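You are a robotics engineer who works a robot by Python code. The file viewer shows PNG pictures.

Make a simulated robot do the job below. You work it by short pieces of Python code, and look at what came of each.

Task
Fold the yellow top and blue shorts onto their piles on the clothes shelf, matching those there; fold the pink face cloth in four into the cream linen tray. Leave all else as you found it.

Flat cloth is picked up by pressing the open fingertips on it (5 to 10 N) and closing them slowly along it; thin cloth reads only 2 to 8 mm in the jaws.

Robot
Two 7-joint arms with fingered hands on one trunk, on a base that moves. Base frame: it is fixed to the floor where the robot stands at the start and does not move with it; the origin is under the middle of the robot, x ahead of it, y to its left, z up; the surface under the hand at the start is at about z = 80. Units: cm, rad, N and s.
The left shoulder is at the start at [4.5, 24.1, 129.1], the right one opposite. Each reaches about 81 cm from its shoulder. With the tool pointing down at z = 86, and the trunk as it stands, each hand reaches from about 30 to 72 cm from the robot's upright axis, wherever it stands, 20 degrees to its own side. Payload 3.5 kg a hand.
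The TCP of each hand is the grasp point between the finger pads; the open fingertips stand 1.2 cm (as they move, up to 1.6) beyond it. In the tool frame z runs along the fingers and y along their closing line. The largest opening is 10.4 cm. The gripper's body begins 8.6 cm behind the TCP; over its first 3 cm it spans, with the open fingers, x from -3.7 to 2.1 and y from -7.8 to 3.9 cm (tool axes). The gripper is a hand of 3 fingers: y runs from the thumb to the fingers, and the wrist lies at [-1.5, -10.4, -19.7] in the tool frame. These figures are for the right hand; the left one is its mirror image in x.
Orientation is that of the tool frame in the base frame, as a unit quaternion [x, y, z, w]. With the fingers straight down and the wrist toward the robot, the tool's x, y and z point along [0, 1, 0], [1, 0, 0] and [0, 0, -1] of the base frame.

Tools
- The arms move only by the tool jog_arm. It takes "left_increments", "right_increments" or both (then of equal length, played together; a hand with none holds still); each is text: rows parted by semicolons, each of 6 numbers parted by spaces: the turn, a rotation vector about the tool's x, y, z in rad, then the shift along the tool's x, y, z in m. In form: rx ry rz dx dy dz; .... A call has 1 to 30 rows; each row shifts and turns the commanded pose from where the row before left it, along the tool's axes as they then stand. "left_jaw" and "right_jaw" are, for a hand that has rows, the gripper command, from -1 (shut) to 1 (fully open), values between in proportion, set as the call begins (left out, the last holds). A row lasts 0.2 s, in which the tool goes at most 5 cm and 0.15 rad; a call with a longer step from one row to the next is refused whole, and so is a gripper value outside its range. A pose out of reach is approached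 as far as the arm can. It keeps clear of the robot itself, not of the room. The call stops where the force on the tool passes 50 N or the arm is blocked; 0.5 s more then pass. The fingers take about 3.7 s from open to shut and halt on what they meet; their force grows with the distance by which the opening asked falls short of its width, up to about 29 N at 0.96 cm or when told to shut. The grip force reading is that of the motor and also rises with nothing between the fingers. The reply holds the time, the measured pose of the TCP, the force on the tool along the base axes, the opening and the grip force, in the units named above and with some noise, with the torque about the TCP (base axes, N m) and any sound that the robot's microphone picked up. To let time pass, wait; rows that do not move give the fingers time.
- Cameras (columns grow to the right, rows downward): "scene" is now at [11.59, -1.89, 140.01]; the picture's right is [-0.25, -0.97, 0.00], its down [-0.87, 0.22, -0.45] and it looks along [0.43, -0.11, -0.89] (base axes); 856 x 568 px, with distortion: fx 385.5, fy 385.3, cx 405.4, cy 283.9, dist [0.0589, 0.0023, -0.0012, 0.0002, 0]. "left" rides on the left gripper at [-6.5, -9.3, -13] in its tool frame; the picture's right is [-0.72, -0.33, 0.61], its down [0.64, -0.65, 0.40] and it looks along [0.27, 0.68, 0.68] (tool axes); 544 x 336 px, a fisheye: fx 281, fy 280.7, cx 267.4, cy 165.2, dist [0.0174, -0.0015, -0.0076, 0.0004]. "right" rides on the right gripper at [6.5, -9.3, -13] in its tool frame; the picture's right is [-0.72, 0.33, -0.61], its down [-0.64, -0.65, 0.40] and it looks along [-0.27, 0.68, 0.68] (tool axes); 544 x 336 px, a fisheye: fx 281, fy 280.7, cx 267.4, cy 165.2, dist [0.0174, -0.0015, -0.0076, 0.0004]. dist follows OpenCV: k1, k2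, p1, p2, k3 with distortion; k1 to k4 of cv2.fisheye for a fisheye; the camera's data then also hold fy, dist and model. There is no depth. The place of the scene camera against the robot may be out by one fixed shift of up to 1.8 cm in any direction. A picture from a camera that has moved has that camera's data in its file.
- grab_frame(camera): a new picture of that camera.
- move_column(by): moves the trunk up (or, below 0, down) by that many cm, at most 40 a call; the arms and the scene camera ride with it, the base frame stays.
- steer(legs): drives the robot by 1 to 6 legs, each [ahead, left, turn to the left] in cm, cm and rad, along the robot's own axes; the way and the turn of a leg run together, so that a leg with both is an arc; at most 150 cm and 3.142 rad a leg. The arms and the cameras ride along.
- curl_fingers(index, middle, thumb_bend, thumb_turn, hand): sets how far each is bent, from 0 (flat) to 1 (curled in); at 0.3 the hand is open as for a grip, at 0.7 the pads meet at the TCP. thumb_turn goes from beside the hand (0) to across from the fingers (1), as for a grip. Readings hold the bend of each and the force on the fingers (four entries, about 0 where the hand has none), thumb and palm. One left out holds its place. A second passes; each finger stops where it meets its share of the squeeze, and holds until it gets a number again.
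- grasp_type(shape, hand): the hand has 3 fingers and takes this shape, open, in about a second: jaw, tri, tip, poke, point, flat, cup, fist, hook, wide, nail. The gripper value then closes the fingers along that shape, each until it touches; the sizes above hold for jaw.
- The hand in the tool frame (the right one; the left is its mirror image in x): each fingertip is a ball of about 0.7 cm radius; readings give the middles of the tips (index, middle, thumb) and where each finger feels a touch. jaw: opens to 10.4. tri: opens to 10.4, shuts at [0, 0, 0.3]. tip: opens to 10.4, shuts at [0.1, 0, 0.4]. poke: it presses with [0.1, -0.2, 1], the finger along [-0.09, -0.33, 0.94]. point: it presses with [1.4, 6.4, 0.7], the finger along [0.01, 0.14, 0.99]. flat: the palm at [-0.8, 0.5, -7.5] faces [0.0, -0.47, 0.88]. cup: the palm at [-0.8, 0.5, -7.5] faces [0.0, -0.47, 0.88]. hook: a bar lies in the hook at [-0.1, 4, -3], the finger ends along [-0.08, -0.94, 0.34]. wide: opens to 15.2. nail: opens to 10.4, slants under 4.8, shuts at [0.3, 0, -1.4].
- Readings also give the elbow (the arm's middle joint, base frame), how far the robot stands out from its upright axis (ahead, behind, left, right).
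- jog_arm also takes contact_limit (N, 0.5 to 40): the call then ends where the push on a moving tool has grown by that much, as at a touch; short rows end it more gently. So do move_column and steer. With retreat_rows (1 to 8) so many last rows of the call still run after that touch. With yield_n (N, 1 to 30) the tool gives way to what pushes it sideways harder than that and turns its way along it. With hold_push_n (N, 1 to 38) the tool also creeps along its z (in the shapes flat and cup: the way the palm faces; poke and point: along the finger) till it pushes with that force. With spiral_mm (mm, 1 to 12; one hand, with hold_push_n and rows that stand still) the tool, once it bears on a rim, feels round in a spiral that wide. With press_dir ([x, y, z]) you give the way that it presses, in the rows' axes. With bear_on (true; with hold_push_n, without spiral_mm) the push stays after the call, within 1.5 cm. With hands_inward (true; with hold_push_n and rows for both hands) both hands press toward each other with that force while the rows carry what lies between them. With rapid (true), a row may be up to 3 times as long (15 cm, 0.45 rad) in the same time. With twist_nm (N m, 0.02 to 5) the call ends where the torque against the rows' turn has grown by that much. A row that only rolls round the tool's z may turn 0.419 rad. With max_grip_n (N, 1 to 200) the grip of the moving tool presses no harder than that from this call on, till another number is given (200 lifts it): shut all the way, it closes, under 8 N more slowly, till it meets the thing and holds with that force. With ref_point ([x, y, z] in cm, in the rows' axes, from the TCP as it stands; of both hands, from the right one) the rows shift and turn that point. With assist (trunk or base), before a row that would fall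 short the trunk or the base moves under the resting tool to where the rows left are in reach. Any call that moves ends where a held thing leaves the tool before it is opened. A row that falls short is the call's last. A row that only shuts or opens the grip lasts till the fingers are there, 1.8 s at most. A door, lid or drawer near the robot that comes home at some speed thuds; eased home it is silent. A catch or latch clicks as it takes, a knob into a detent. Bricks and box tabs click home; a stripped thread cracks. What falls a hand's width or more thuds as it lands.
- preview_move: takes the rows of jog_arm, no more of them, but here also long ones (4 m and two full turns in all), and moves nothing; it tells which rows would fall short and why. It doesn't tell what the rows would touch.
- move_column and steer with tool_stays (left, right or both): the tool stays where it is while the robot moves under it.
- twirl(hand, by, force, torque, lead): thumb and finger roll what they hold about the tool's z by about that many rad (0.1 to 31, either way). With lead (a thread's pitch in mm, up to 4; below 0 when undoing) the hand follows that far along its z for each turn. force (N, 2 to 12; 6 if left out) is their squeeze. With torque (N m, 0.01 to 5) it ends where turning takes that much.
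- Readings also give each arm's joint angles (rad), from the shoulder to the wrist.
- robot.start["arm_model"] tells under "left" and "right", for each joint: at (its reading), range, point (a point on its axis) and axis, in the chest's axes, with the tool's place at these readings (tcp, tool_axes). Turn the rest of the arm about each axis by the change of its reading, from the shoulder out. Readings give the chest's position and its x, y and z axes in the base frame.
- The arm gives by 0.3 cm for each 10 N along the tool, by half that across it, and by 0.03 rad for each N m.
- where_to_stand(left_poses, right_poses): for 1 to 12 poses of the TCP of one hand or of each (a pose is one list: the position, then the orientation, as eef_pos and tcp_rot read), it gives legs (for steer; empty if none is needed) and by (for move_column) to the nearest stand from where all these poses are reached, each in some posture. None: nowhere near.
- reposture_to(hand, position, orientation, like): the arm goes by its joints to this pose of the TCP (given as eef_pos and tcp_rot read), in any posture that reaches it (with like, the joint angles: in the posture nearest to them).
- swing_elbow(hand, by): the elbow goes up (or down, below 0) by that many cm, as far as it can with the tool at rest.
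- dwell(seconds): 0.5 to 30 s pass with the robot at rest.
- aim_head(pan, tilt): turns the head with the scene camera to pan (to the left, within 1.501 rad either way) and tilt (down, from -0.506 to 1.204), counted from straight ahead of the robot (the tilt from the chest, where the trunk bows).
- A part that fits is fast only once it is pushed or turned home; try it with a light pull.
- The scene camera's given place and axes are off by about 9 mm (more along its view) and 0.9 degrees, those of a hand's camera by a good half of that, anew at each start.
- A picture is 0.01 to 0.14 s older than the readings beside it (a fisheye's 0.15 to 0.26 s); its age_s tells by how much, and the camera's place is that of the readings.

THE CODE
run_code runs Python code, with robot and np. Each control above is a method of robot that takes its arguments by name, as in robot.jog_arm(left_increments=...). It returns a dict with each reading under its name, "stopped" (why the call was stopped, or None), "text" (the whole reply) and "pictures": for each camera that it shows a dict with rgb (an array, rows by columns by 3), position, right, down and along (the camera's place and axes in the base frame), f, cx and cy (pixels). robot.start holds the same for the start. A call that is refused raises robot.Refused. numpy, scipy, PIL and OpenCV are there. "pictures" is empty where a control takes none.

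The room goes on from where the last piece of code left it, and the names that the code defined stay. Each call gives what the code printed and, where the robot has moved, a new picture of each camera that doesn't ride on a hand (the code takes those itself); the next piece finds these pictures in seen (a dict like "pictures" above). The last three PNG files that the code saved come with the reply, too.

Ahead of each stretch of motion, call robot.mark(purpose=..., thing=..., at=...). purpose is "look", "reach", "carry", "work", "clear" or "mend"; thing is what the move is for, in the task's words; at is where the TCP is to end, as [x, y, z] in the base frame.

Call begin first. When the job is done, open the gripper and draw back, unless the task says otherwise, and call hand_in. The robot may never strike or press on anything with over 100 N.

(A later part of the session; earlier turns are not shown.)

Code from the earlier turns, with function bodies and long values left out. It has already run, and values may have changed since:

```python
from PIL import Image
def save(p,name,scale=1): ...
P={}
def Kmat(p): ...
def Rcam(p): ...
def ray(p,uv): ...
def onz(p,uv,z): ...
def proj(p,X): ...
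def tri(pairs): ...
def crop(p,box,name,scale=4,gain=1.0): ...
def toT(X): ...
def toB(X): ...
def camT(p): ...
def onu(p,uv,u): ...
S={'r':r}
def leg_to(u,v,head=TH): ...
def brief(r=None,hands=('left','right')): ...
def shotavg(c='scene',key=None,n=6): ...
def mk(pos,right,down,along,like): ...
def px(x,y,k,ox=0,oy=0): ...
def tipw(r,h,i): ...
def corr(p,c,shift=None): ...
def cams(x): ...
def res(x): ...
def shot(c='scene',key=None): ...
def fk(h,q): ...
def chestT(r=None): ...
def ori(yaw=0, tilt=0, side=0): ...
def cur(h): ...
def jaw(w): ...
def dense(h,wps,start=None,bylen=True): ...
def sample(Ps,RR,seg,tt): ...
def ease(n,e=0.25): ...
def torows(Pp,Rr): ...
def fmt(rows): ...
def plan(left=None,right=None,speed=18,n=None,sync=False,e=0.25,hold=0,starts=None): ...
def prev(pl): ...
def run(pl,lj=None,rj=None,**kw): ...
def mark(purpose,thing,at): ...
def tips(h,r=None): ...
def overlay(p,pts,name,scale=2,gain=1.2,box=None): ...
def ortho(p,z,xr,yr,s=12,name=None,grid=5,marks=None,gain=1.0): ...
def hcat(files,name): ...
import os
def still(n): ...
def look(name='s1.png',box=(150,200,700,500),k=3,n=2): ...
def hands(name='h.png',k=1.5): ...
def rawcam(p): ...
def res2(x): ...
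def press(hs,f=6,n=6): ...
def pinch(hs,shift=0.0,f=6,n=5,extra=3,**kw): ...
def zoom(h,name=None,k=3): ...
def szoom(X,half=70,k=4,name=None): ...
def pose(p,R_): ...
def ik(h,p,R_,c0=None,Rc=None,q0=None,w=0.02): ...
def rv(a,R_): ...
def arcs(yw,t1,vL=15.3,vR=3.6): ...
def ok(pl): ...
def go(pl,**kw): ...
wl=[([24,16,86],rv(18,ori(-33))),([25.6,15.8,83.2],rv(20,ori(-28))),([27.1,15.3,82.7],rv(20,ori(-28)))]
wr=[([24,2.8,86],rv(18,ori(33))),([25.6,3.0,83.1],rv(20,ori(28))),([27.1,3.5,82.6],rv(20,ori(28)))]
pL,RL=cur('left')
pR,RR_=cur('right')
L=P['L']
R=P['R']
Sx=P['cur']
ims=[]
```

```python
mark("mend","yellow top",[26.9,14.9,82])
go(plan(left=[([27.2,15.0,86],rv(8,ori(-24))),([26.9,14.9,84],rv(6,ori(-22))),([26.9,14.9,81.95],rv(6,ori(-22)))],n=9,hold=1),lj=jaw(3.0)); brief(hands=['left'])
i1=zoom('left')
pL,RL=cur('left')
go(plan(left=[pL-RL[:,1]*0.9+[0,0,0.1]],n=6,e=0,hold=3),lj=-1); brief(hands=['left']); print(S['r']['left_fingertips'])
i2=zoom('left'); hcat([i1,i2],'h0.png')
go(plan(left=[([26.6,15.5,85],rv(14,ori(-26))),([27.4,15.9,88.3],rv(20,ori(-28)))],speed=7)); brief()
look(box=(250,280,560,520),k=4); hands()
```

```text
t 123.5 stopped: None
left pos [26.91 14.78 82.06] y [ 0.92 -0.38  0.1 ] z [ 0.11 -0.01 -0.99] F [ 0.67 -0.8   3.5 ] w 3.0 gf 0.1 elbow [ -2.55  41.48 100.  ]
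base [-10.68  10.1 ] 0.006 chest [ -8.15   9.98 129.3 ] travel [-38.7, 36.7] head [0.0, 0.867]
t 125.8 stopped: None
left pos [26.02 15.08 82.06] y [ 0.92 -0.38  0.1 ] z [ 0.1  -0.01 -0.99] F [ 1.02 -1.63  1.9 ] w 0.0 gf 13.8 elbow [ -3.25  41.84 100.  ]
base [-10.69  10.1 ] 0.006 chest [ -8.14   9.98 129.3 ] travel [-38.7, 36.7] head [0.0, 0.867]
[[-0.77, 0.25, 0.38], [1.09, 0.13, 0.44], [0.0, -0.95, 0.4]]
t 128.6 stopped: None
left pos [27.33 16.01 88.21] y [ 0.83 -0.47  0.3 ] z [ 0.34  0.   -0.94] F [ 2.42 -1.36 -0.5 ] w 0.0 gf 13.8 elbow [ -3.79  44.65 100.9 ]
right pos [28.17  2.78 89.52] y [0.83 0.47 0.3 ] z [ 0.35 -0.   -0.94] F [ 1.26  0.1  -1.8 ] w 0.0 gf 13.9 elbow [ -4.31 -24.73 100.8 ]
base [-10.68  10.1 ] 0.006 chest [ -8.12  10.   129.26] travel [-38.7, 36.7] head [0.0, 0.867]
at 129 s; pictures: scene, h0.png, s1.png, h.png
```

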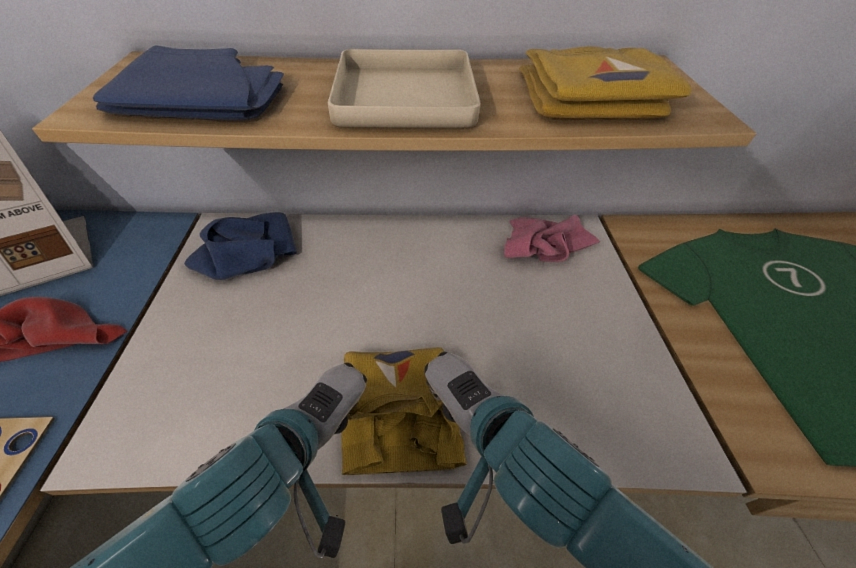

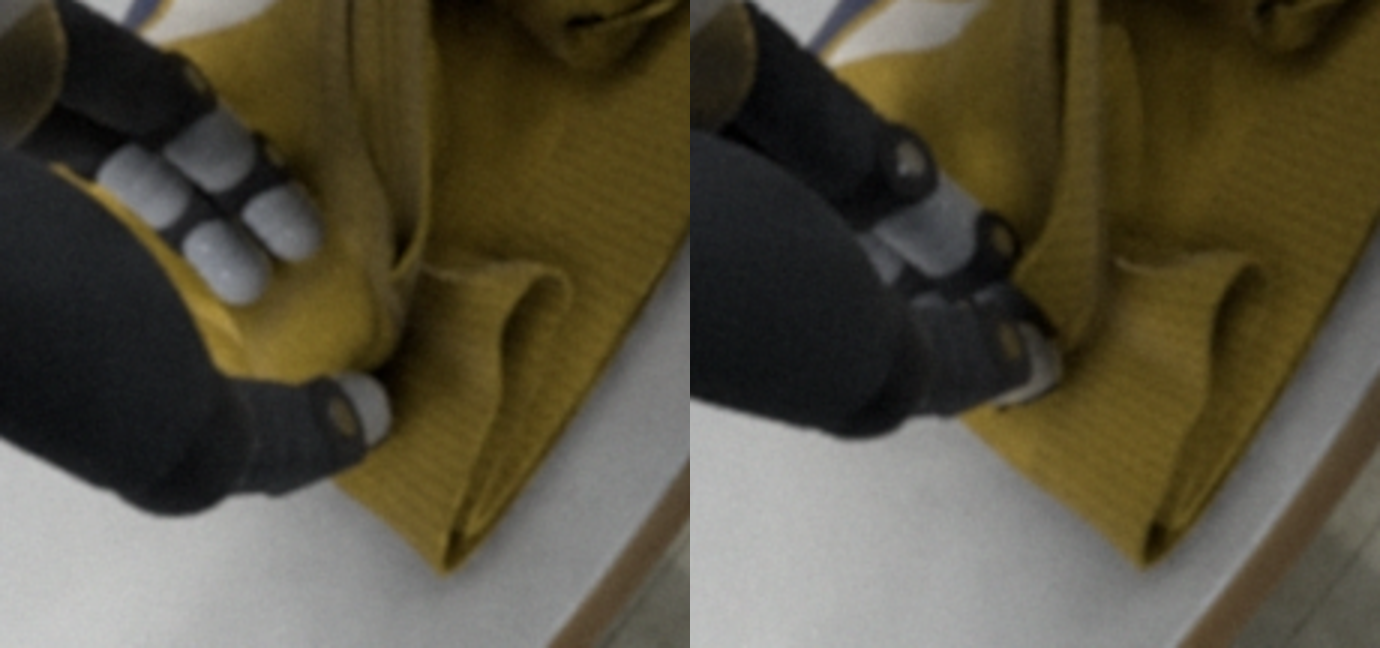

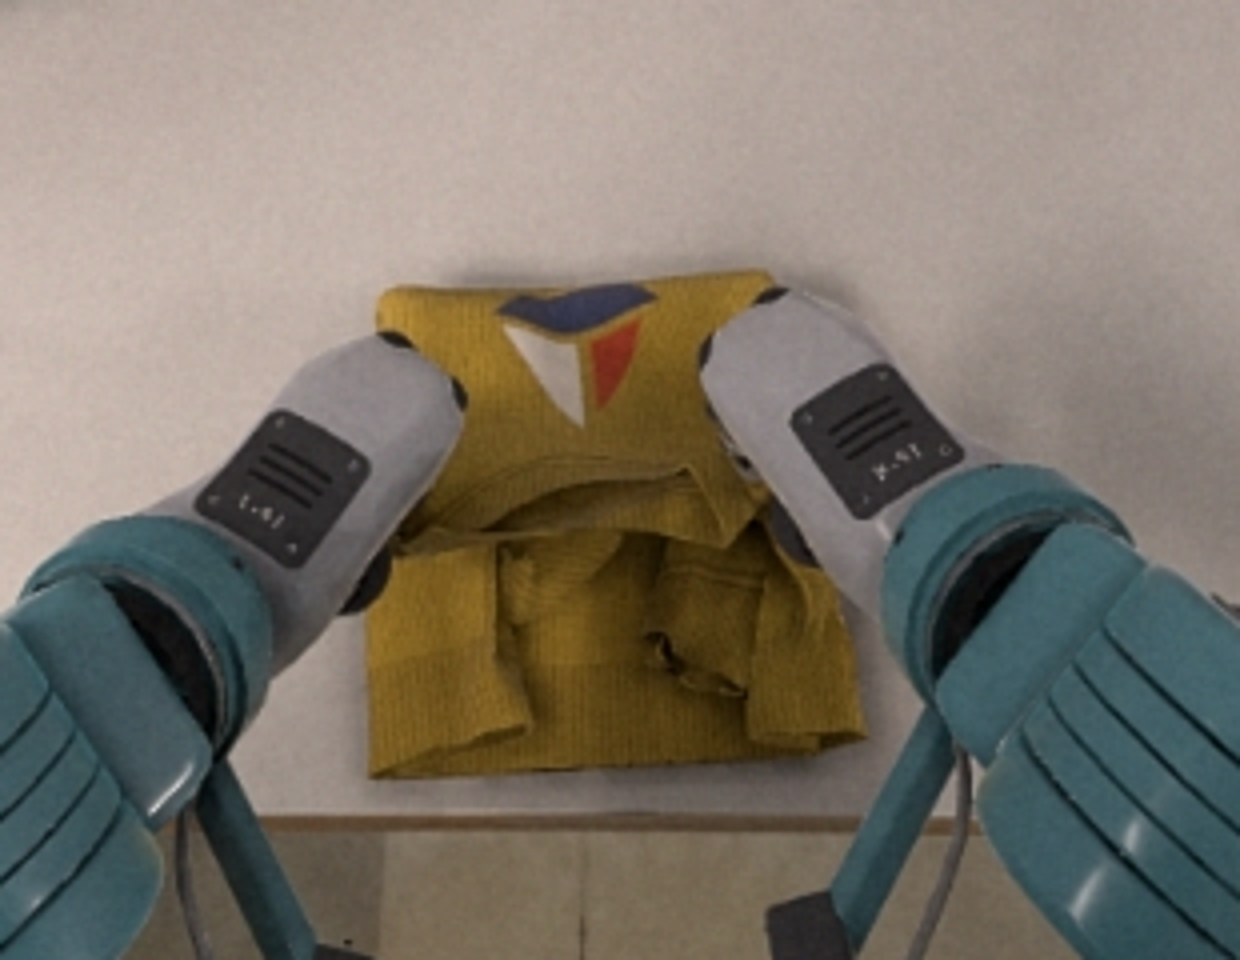

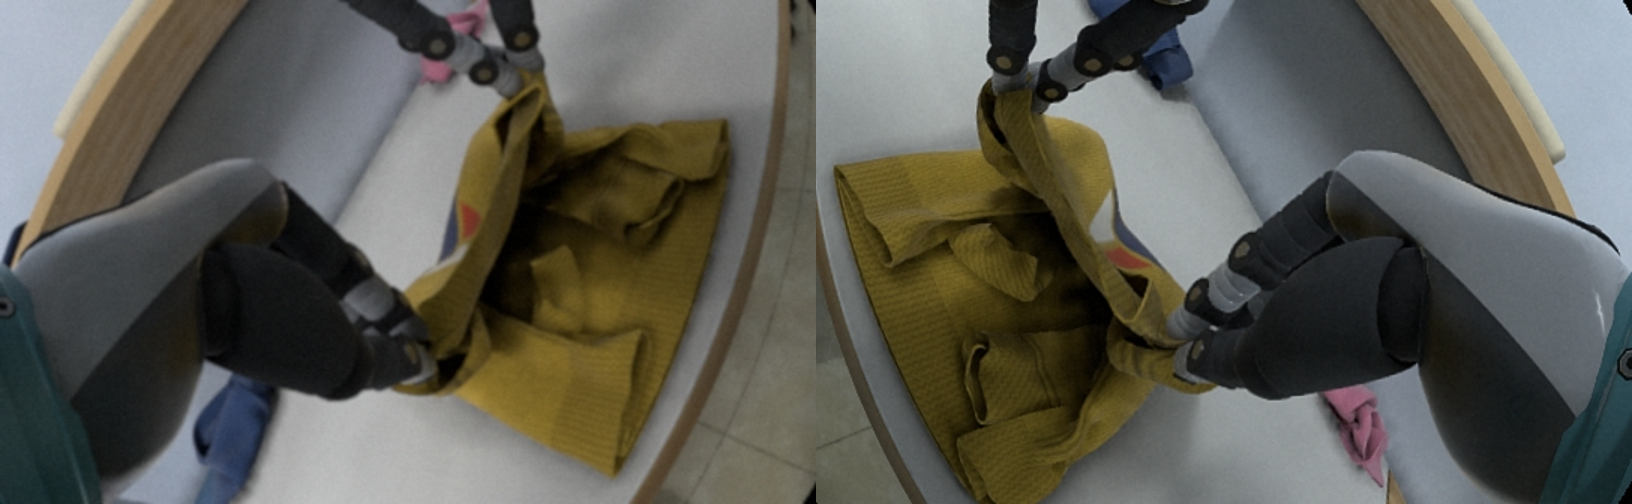

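```python
mark("work","yellow top",[24,2.6,83.8])
wl=[([31,16.0,93],rv(16,ori(-28))),([36.5,16.0,98.0],rv(12,ori(-28)))]
wr=[([31.5,2.6,93.8],rv(16,ori(28))),([37,2.6,98.8],rv(12,ori(28)))]
go(plan(left=wl,right=wr,sync=True,speed=10)); brief()
p=look(box=(250,280,560,520),k=4); hands()
L=P['L'];R=P['R']
ortho(p,80.5,(16,42),(-4,22),24,'o1.png',grid=2,gain=1.4)
```

```text
t 130.9 stopped: None
left pos [36.56 15.91 98.05] y [ 0.86 -0.47  0.19] z [ 0.21  0.   -0.98] F [ 2.12 -1.17 -0.7 ] w 0.0 gf 14.1 elbow [  8.08  41.74 103.6 ]
right pos [37.03  2.62 98.74] y [0.86 0.47 0.18] z [ 0.2   0.   -0.98] F [ 0.53  0.55 -2.1 ] w 0.0 gf 13.6 elbow [  8.12 -22.3  103.7 ]
base [-10.68  10.1 ] 0.006 chest [ -8.12   9.99 129.31] travel [-38.7, 36.7] head [0.0, 0.867]
at 131 s; pictures: scene, s1.png, h.png, o1.png
```

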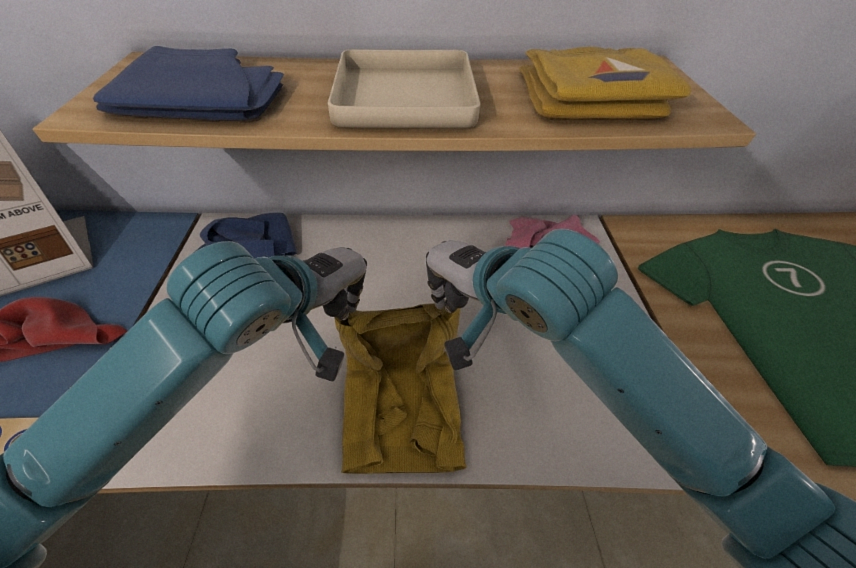

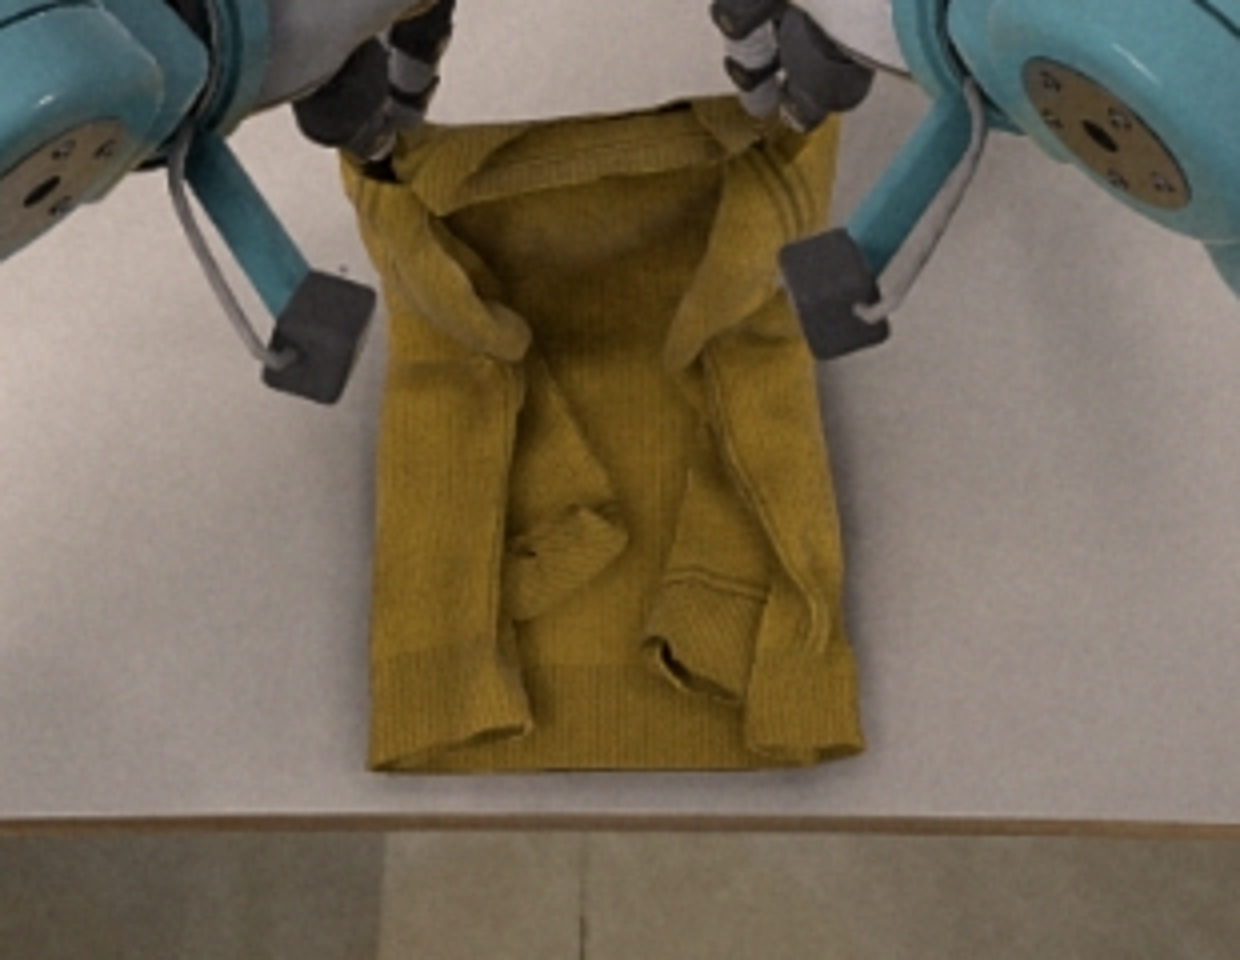

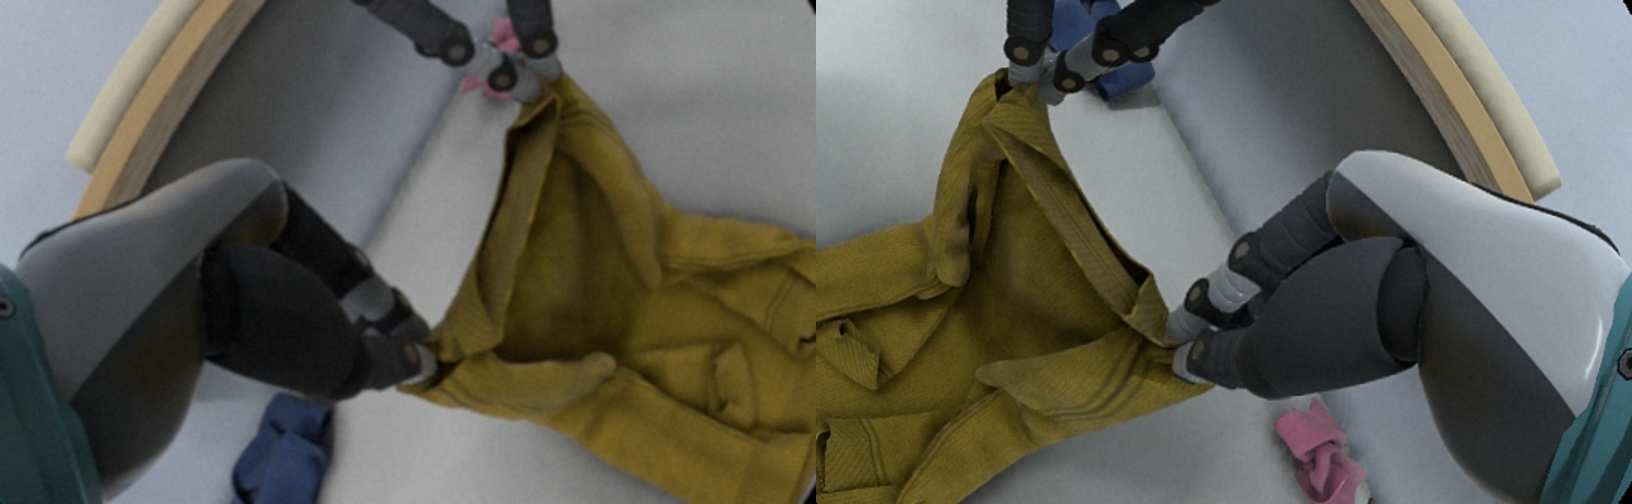

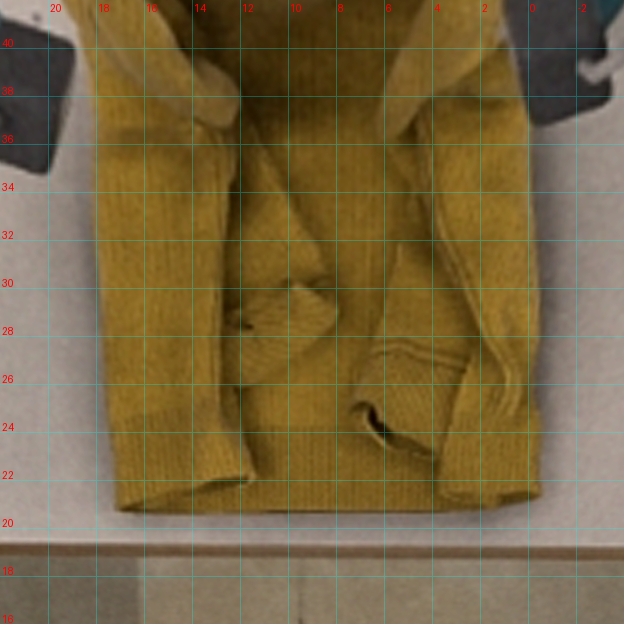

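```python
wl=[([31,15.9,94.8],rv(16,ori(-28))),([26.2,15.8,89.6],rv(20,ori(-28))),([23.7,15.7,84.0],rv(22,ori(-28)))]
wr=[([30.8,2.4,95.4],rv(16,ori(28))),([25.6,2.2,90.0],rv(20,ori(28))),([22.9,2.1,84.0],rv(22,ori(28)))]
go(plan(left=wl,right=wr,sync=True,speed=11)); brief()
p=look(box=(250,280,560,520),k=4); hands()
ortho(p,82.5,(16,42),(-4,22),24,'o1.png',grid=2,gain=1.4)
```

```text
t 134.2 stopped: None
left pos [23.62 15.67 84.03] y [ 0.82 -0.47  0.33] z [ 0.37 -0.   -0.93] F [ 1.7  -0.69  0.4 ] w 0.0 gf 13.8 elbow [ -7.96  44.51 100.8 ]
right pos [22.93  2.14 83.99] y [0.82 0.47 0.33] z [ 0.38  0.   -0.93] F [ 0.78  0.22 -0.9 ] w 0.0 gf 14.0 elbow [-10.1  -25.66 101.5 ]
base [-10.68  10.1 ] 0.006 chest [ -8.11   9.98 129.29] travel [-38.7, 36.7] head [0.0, 0.867]
at 135 s; pictures: scene, s1.png, h.png, o1.png
```

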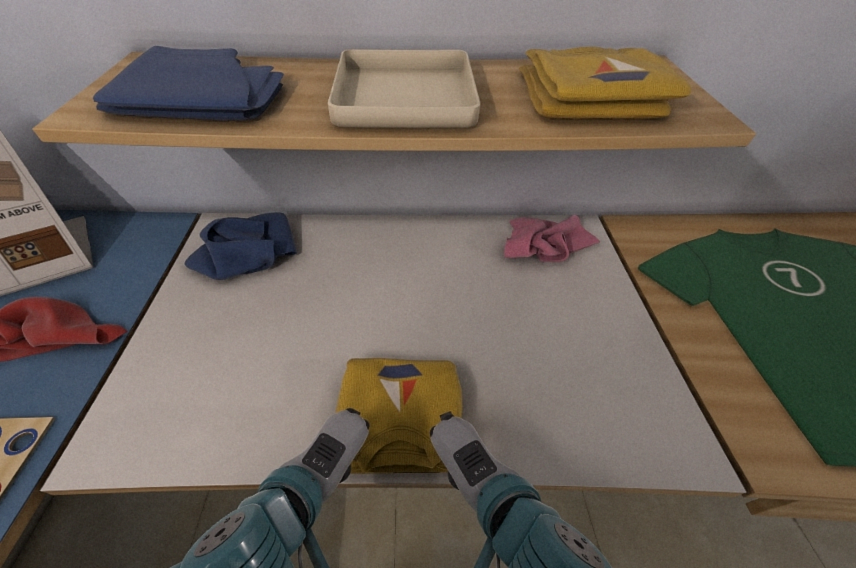

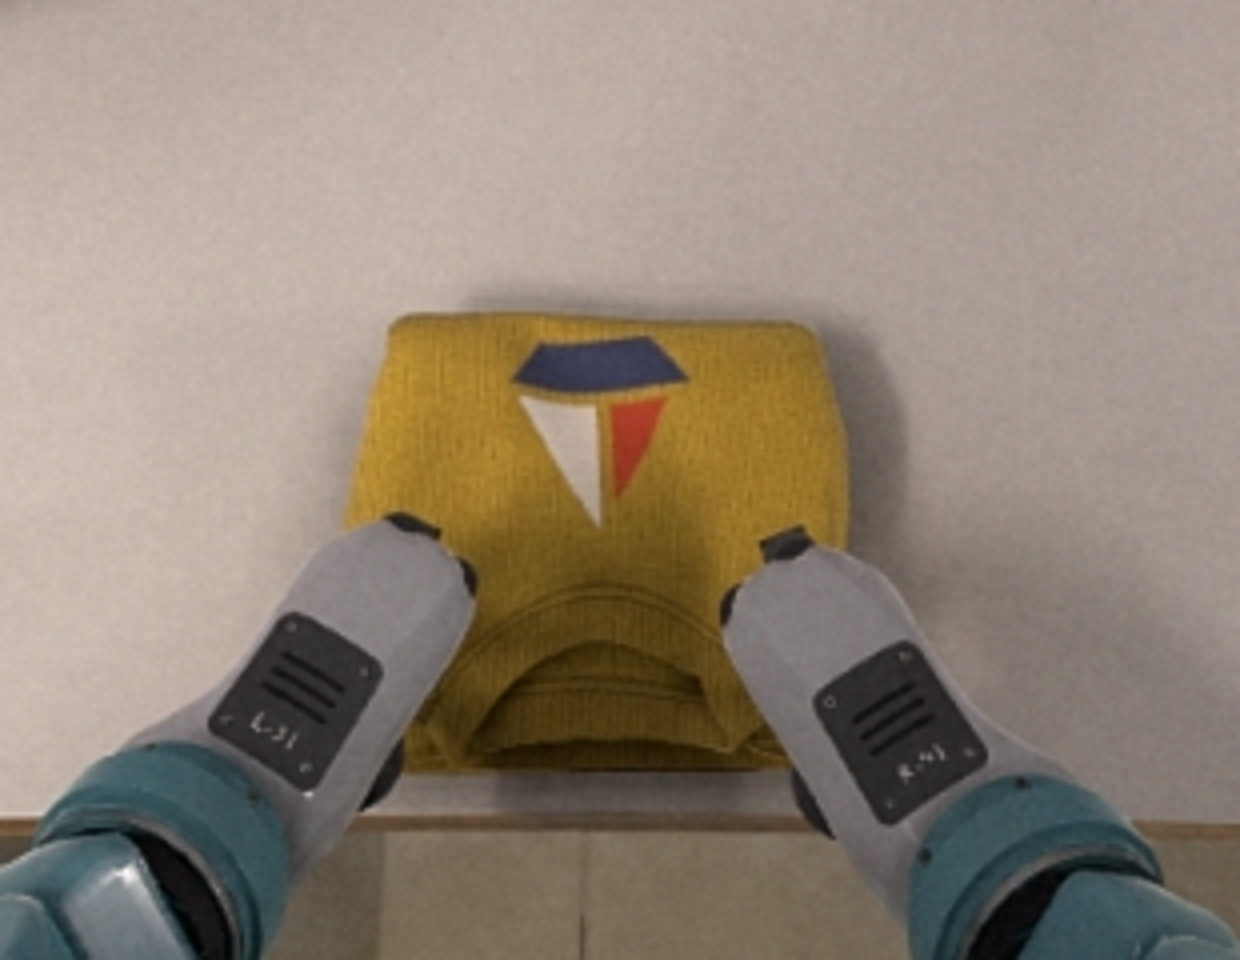

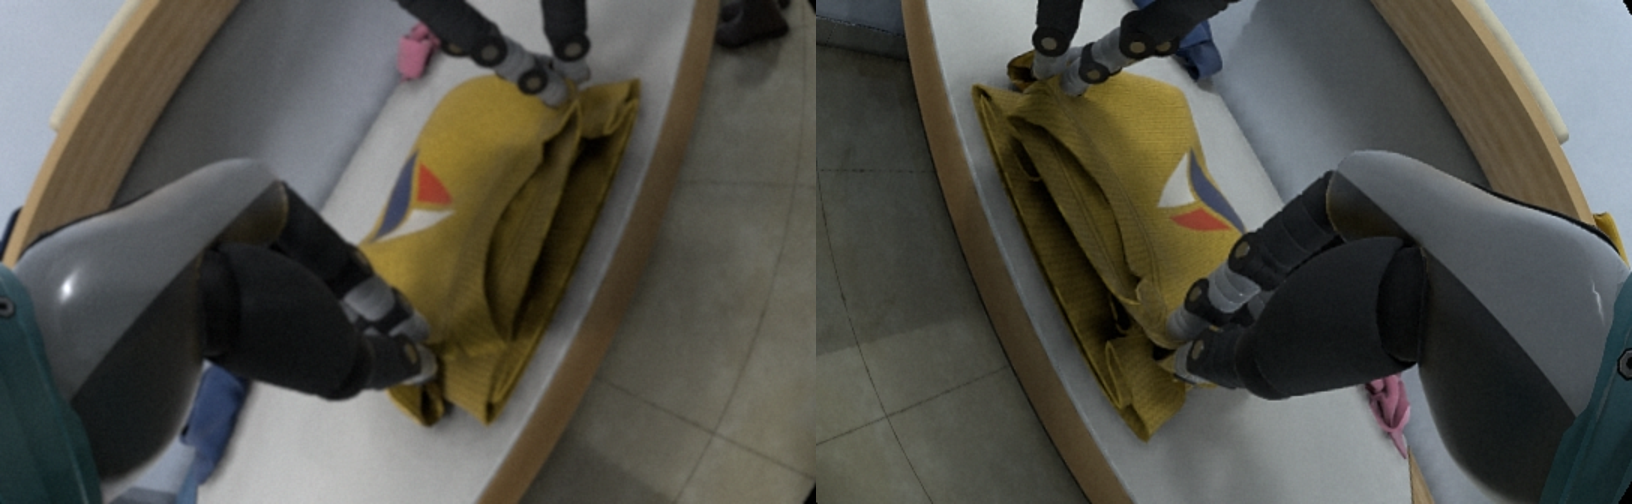

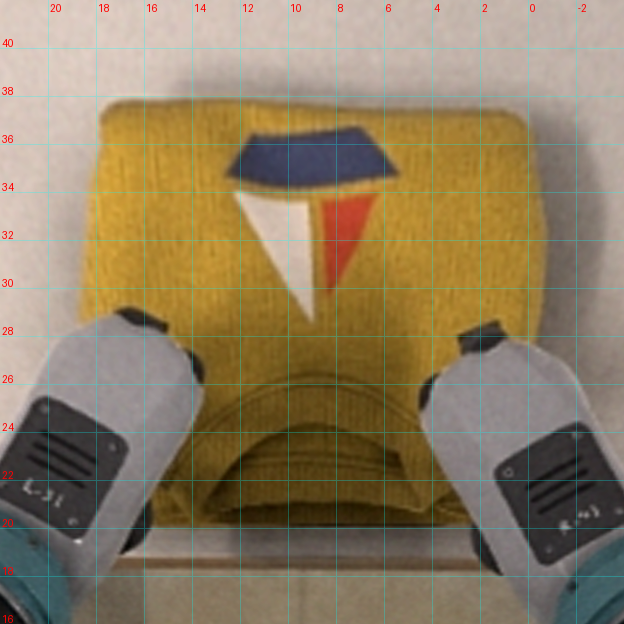

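```python
mark("clear","yellow top",[19.5,2.5,84])
pL,RL=cur('left');pR,RR_=cur('right')
go(plan(left=[pL+[0,-0.9,-0.5]],right=[pR+[0,0.4,-0.5]],n=2,e=0))
pL,RL=cur('left');pR,RR_=cur('right')
go(plan(left=[pL+[-0.9,0,0],pL+[-3.8,0,0.5]],right=[pR+[-0.9,0,0],pR+[-3.6,0,0.4]],n=7,e=0.1),lj=jaw(2.4),rj=jaw(2.4))
mark("reach","yellow top",[29.5,9,89])
wl=[([19.5,17,89],rv(12,ori(-32))),([25,33,94],ori(-40))]
wr=[([19.5,1,89],rv(12,ori(36))),([25,0,93],ori(85)),([29.5,8.8,90],ori(140))]
pl=plan(left=wl,right=wr,speed=22); 
go(pl,lj=jaw(3.0),rj=1.0); brief()
p=look(box=(250,280,560,520),k=4); hands()
ims=[]
for p_ in (P['L'],P['R'],p):
    ortho(p_,82.5,(16,42),(-4,22),22,'a.png',grid=2,gain=1.5,marks=tips('right')); ims.append(Image.open('a.png').copy())
hcat(ims,'o1.png'); os.remove('a.png')
```

```text
t 141.6 stopped: None
left pos [24.93 32.95 94.02] y [ 0.77 -0.64  0.  ] z [ 0. -0. -1.] F [ 2.76 -0.35 -0.8 ] w 3.04 gf 0.0 elbow [ -2.05  60.58 115.1 ]
right pos [29.5   8.81 90.02] y [-0.76  0.64  0.  ] z [-0.  0. -1.] F [ 0.44  1.27 -5.3 ] w 10.06 gf 0.1 elbow [ 18.97 -16.62 112.2 ]
base [-10.68  10.1 ] 0.006 chest [ -8.12   9.99 129.29] travel [-38.7, 36.7] head [0.0, 0.867]
at 142 s; pictures: scene, s1.png, h.png, o1.png
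```

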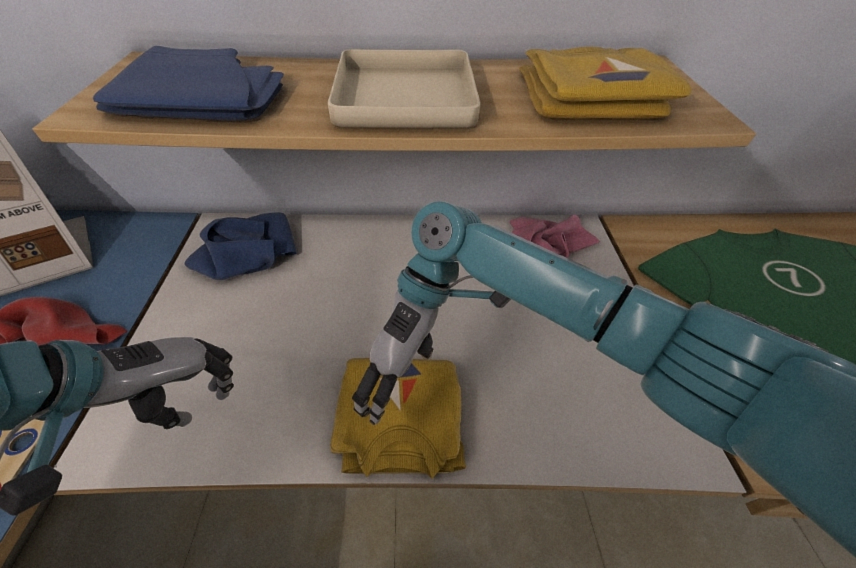

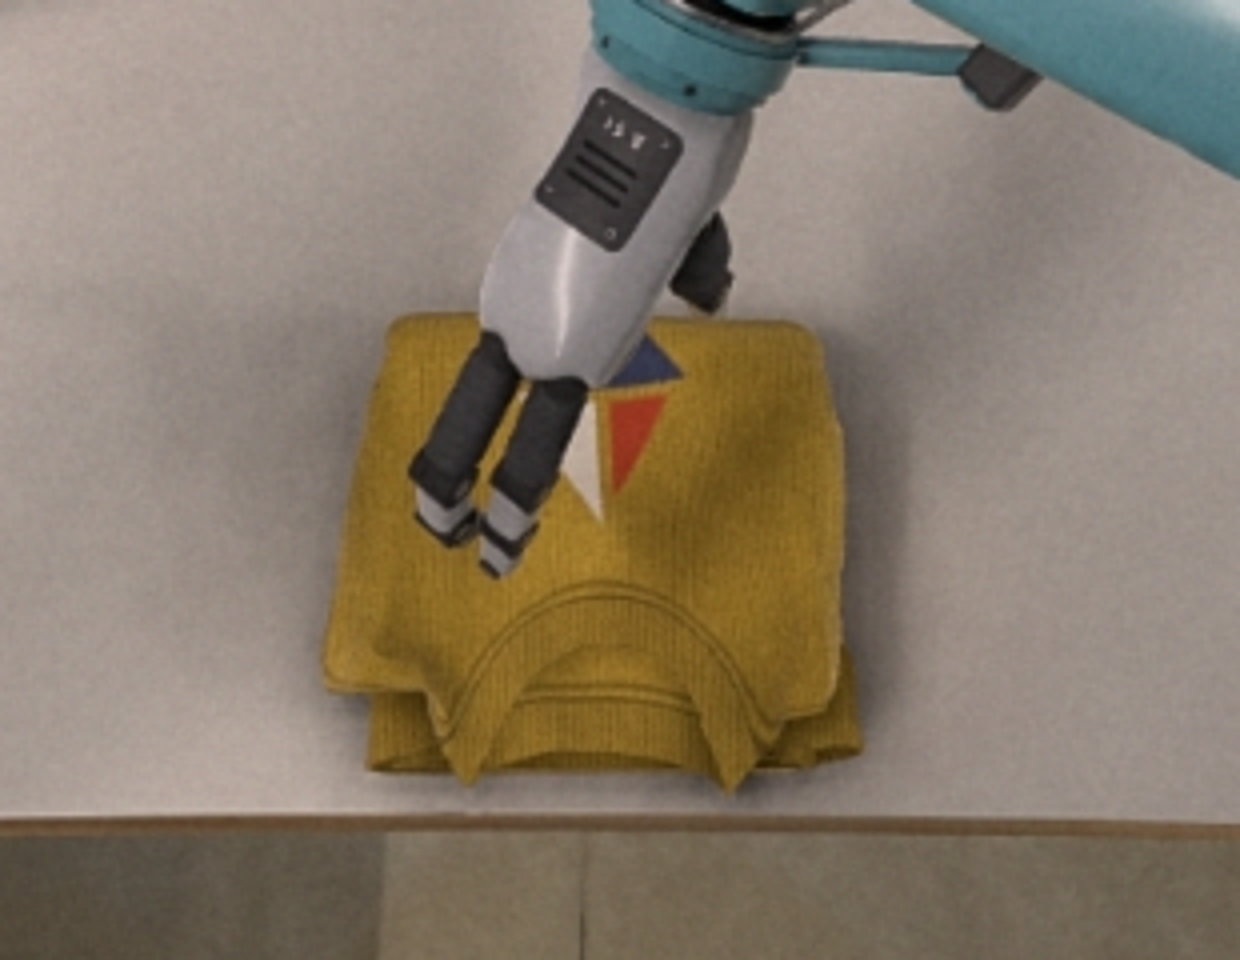

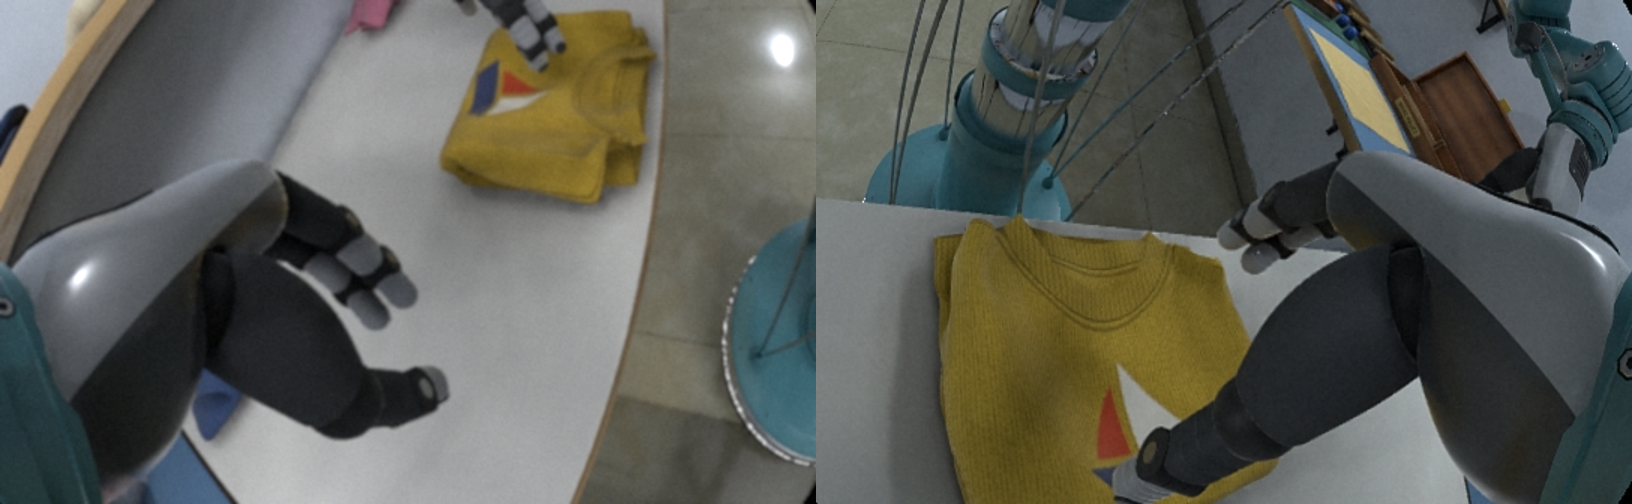

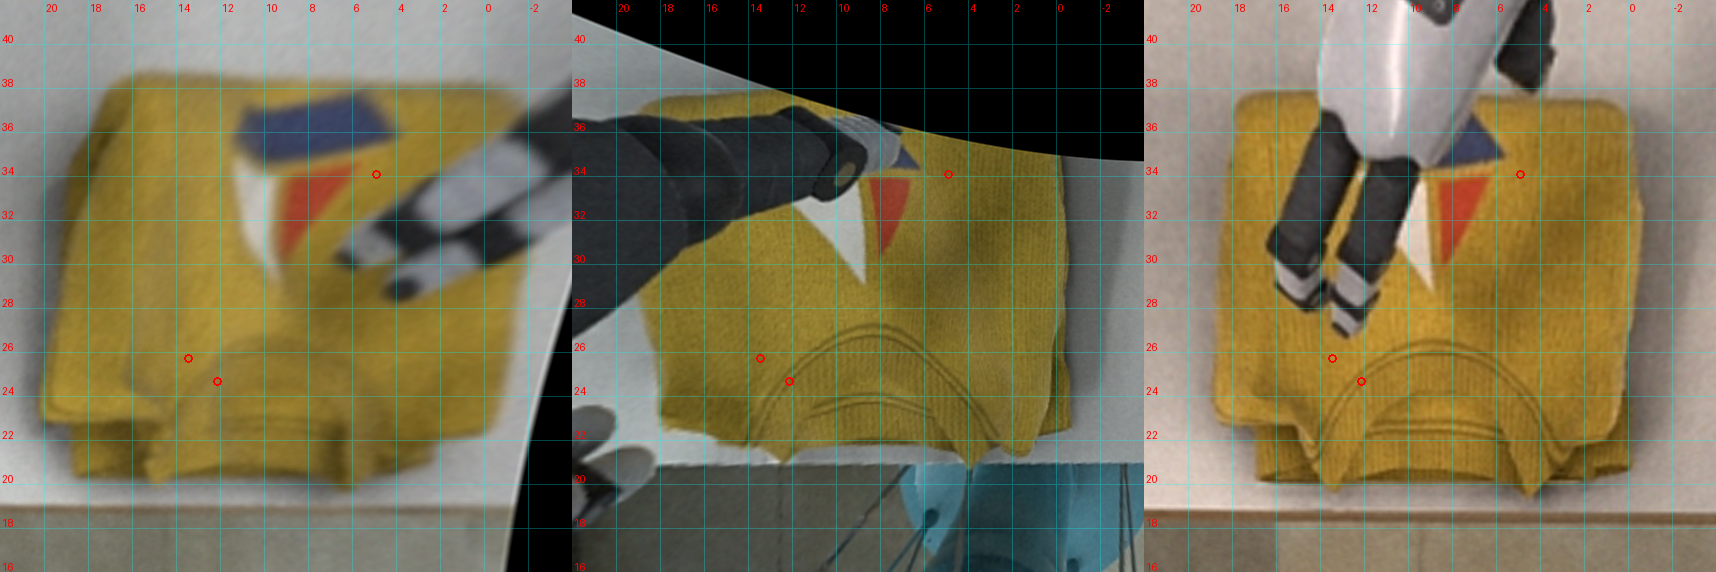

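```python
mark("work","yellow top",[36,-6,82])
go(plan(right=[([29.6,9.0,84.5],ori(138)),([29.6,9.0,81.9],ori(138))],n=8,hold=2)); brief(hands=['right'])
i1=overlay(shotavg('scene','cur',2),[],None,3,1.25,(270,280,560,520))
go(plan(right=[([32.5,7.5,81.9],ori(118)),([34.3,5.0,81.9],ori(93))],n=10)); brief(hands=['right'])
i2=overlay(shotavg('scene','cur',2),[],None,3,1.25,(270,280,560,520)); hcat([i1,i2],'s1.png'); hands()
```

```text
t 144.1 stopped: None
right pos [29.65  8.99 81.96] y [-0.74  0.67 -0.01] z [ 0.01 -0.   -1.  ] F [ 0.51  0.33 -0.6 ] w 9.63 gf 0.1 elbow [ 17.56 -13.53 110.1 ]
base [-10.68  10.1 ] 0.006 chest [ -8.14   9.98 129.29] travel [-38.7, 36.7] head [0.0, 0.867]
t 147.7 stopped: None
right pos [34.32  5.03 81.89] y [-0.06  1.   -0.  ] z [ 0. -0. -1.] F [ 0.4   1.36 -0.2 ] w 8.93 gf 0.1 elbow [ 14.67 -21.59 108.3 ]
base [-10.68  10.1 ] 0.006 chest [ -8.14  10.   129.26] travel [-38.7, 36.7] head [0.0, 0.867]
at 150 s; pictures: scene, s1.png, h.png
```

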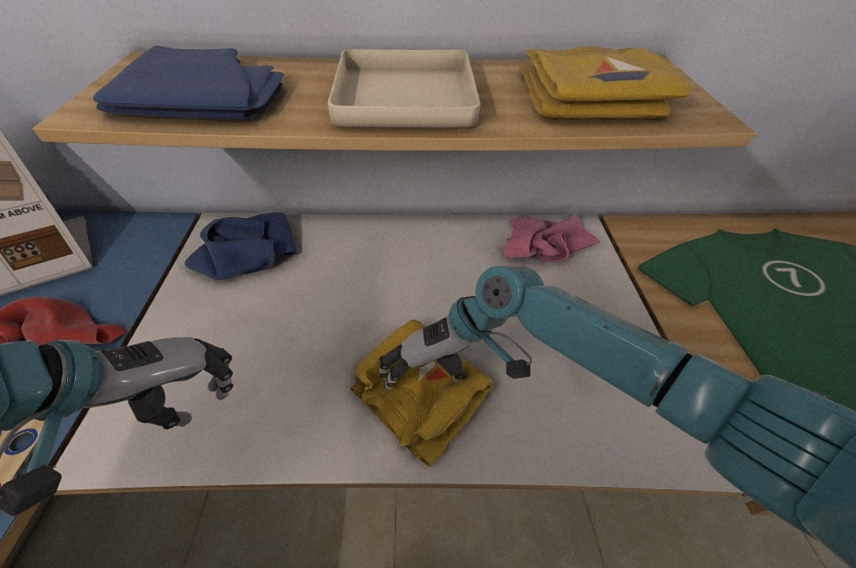

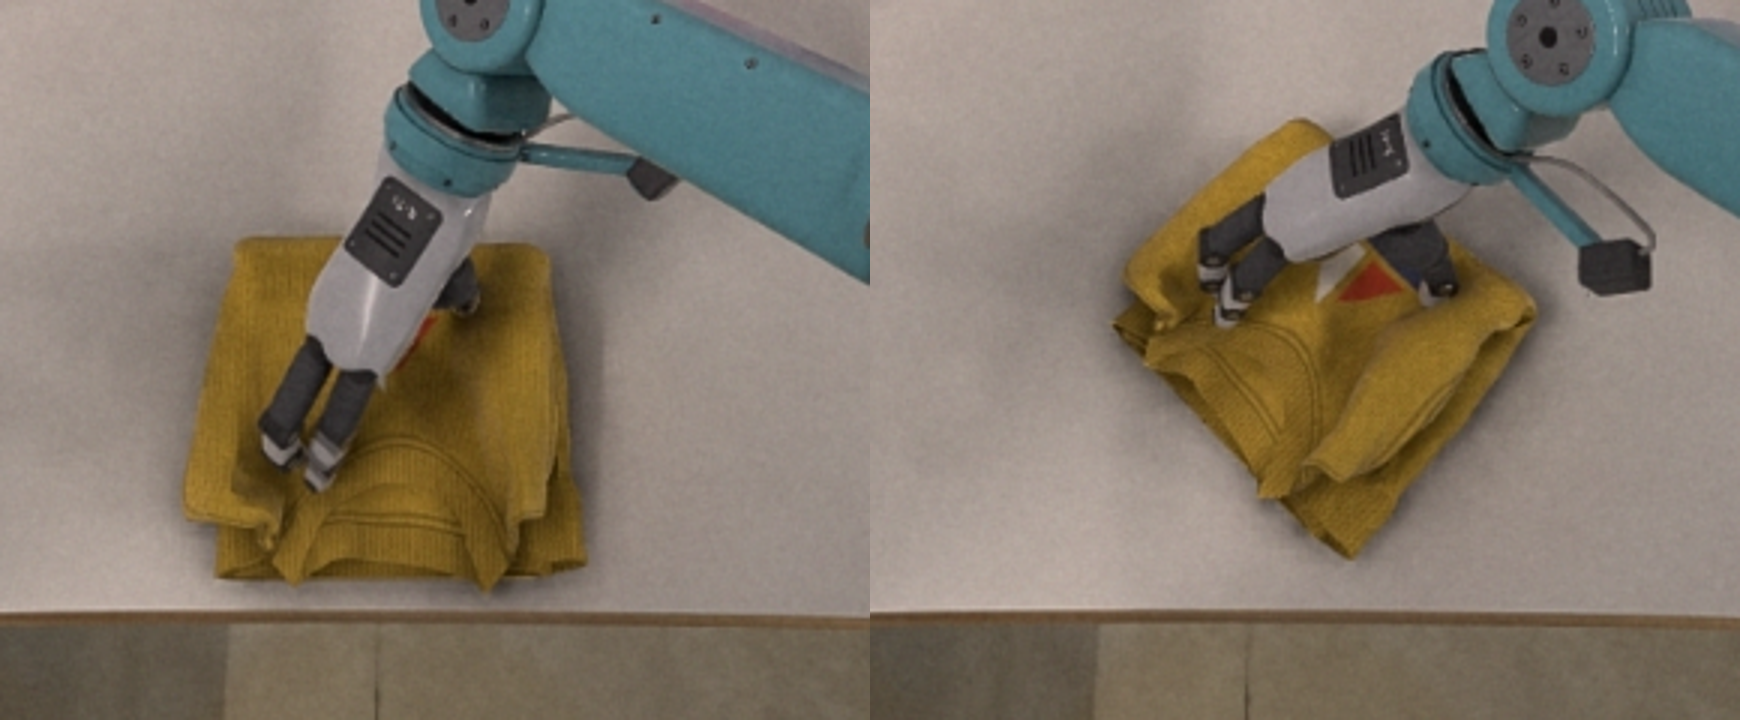

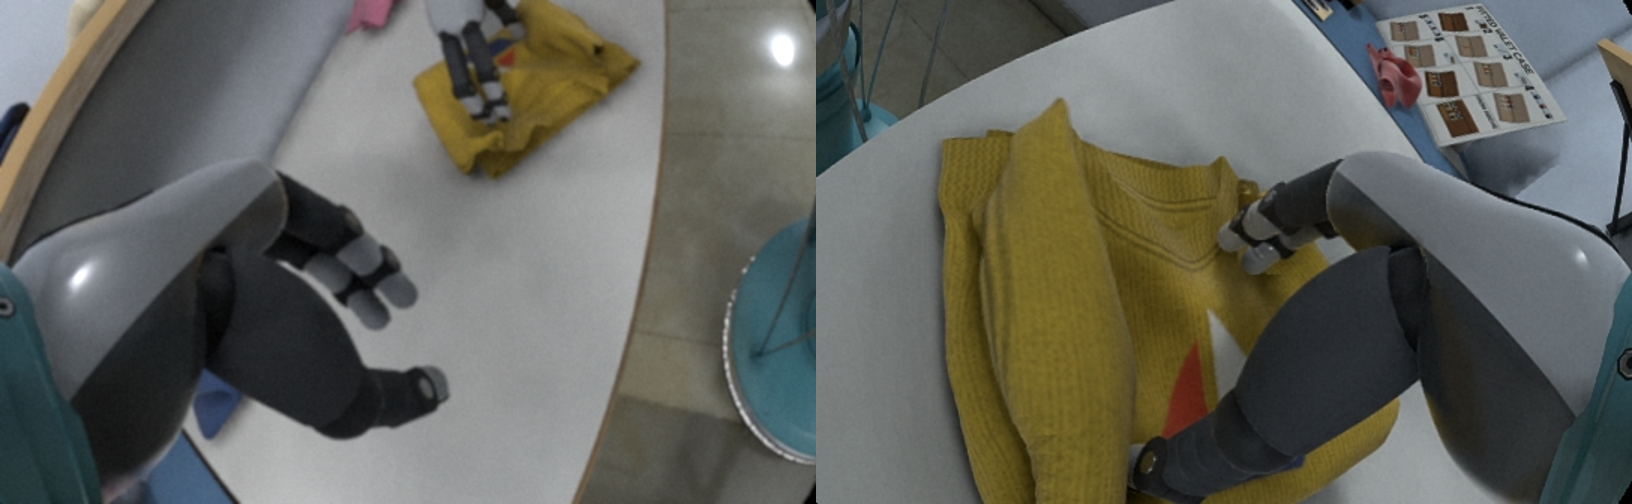

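```python
go(plan(right=[([35,3.5,82.15],ori(70)),([35.5,1.5,82.15],ori(25))],n=12)); brief(hands=['right'])
look(box=(290,260,600,500),k=4); hands()
```

```text
t 155.5 stopped: None
right pos [35.52  1.42 82.09] y [ 0.91  0.42 -0.  ] z [-0.    0.01 -1.  ] F [-0.47 -0.42 -0.4 ] w 9.09 gf 0.0 elbow [  6.38 -23.57 103.2 ]
base [-10.68  10.1 ] 0.006 chest [ -8.14   9.98 129.32] travel [-38.7, 36.7] head [0.0, 0.867]
at 158 s; pictures: scene, s1.png, h.png
```

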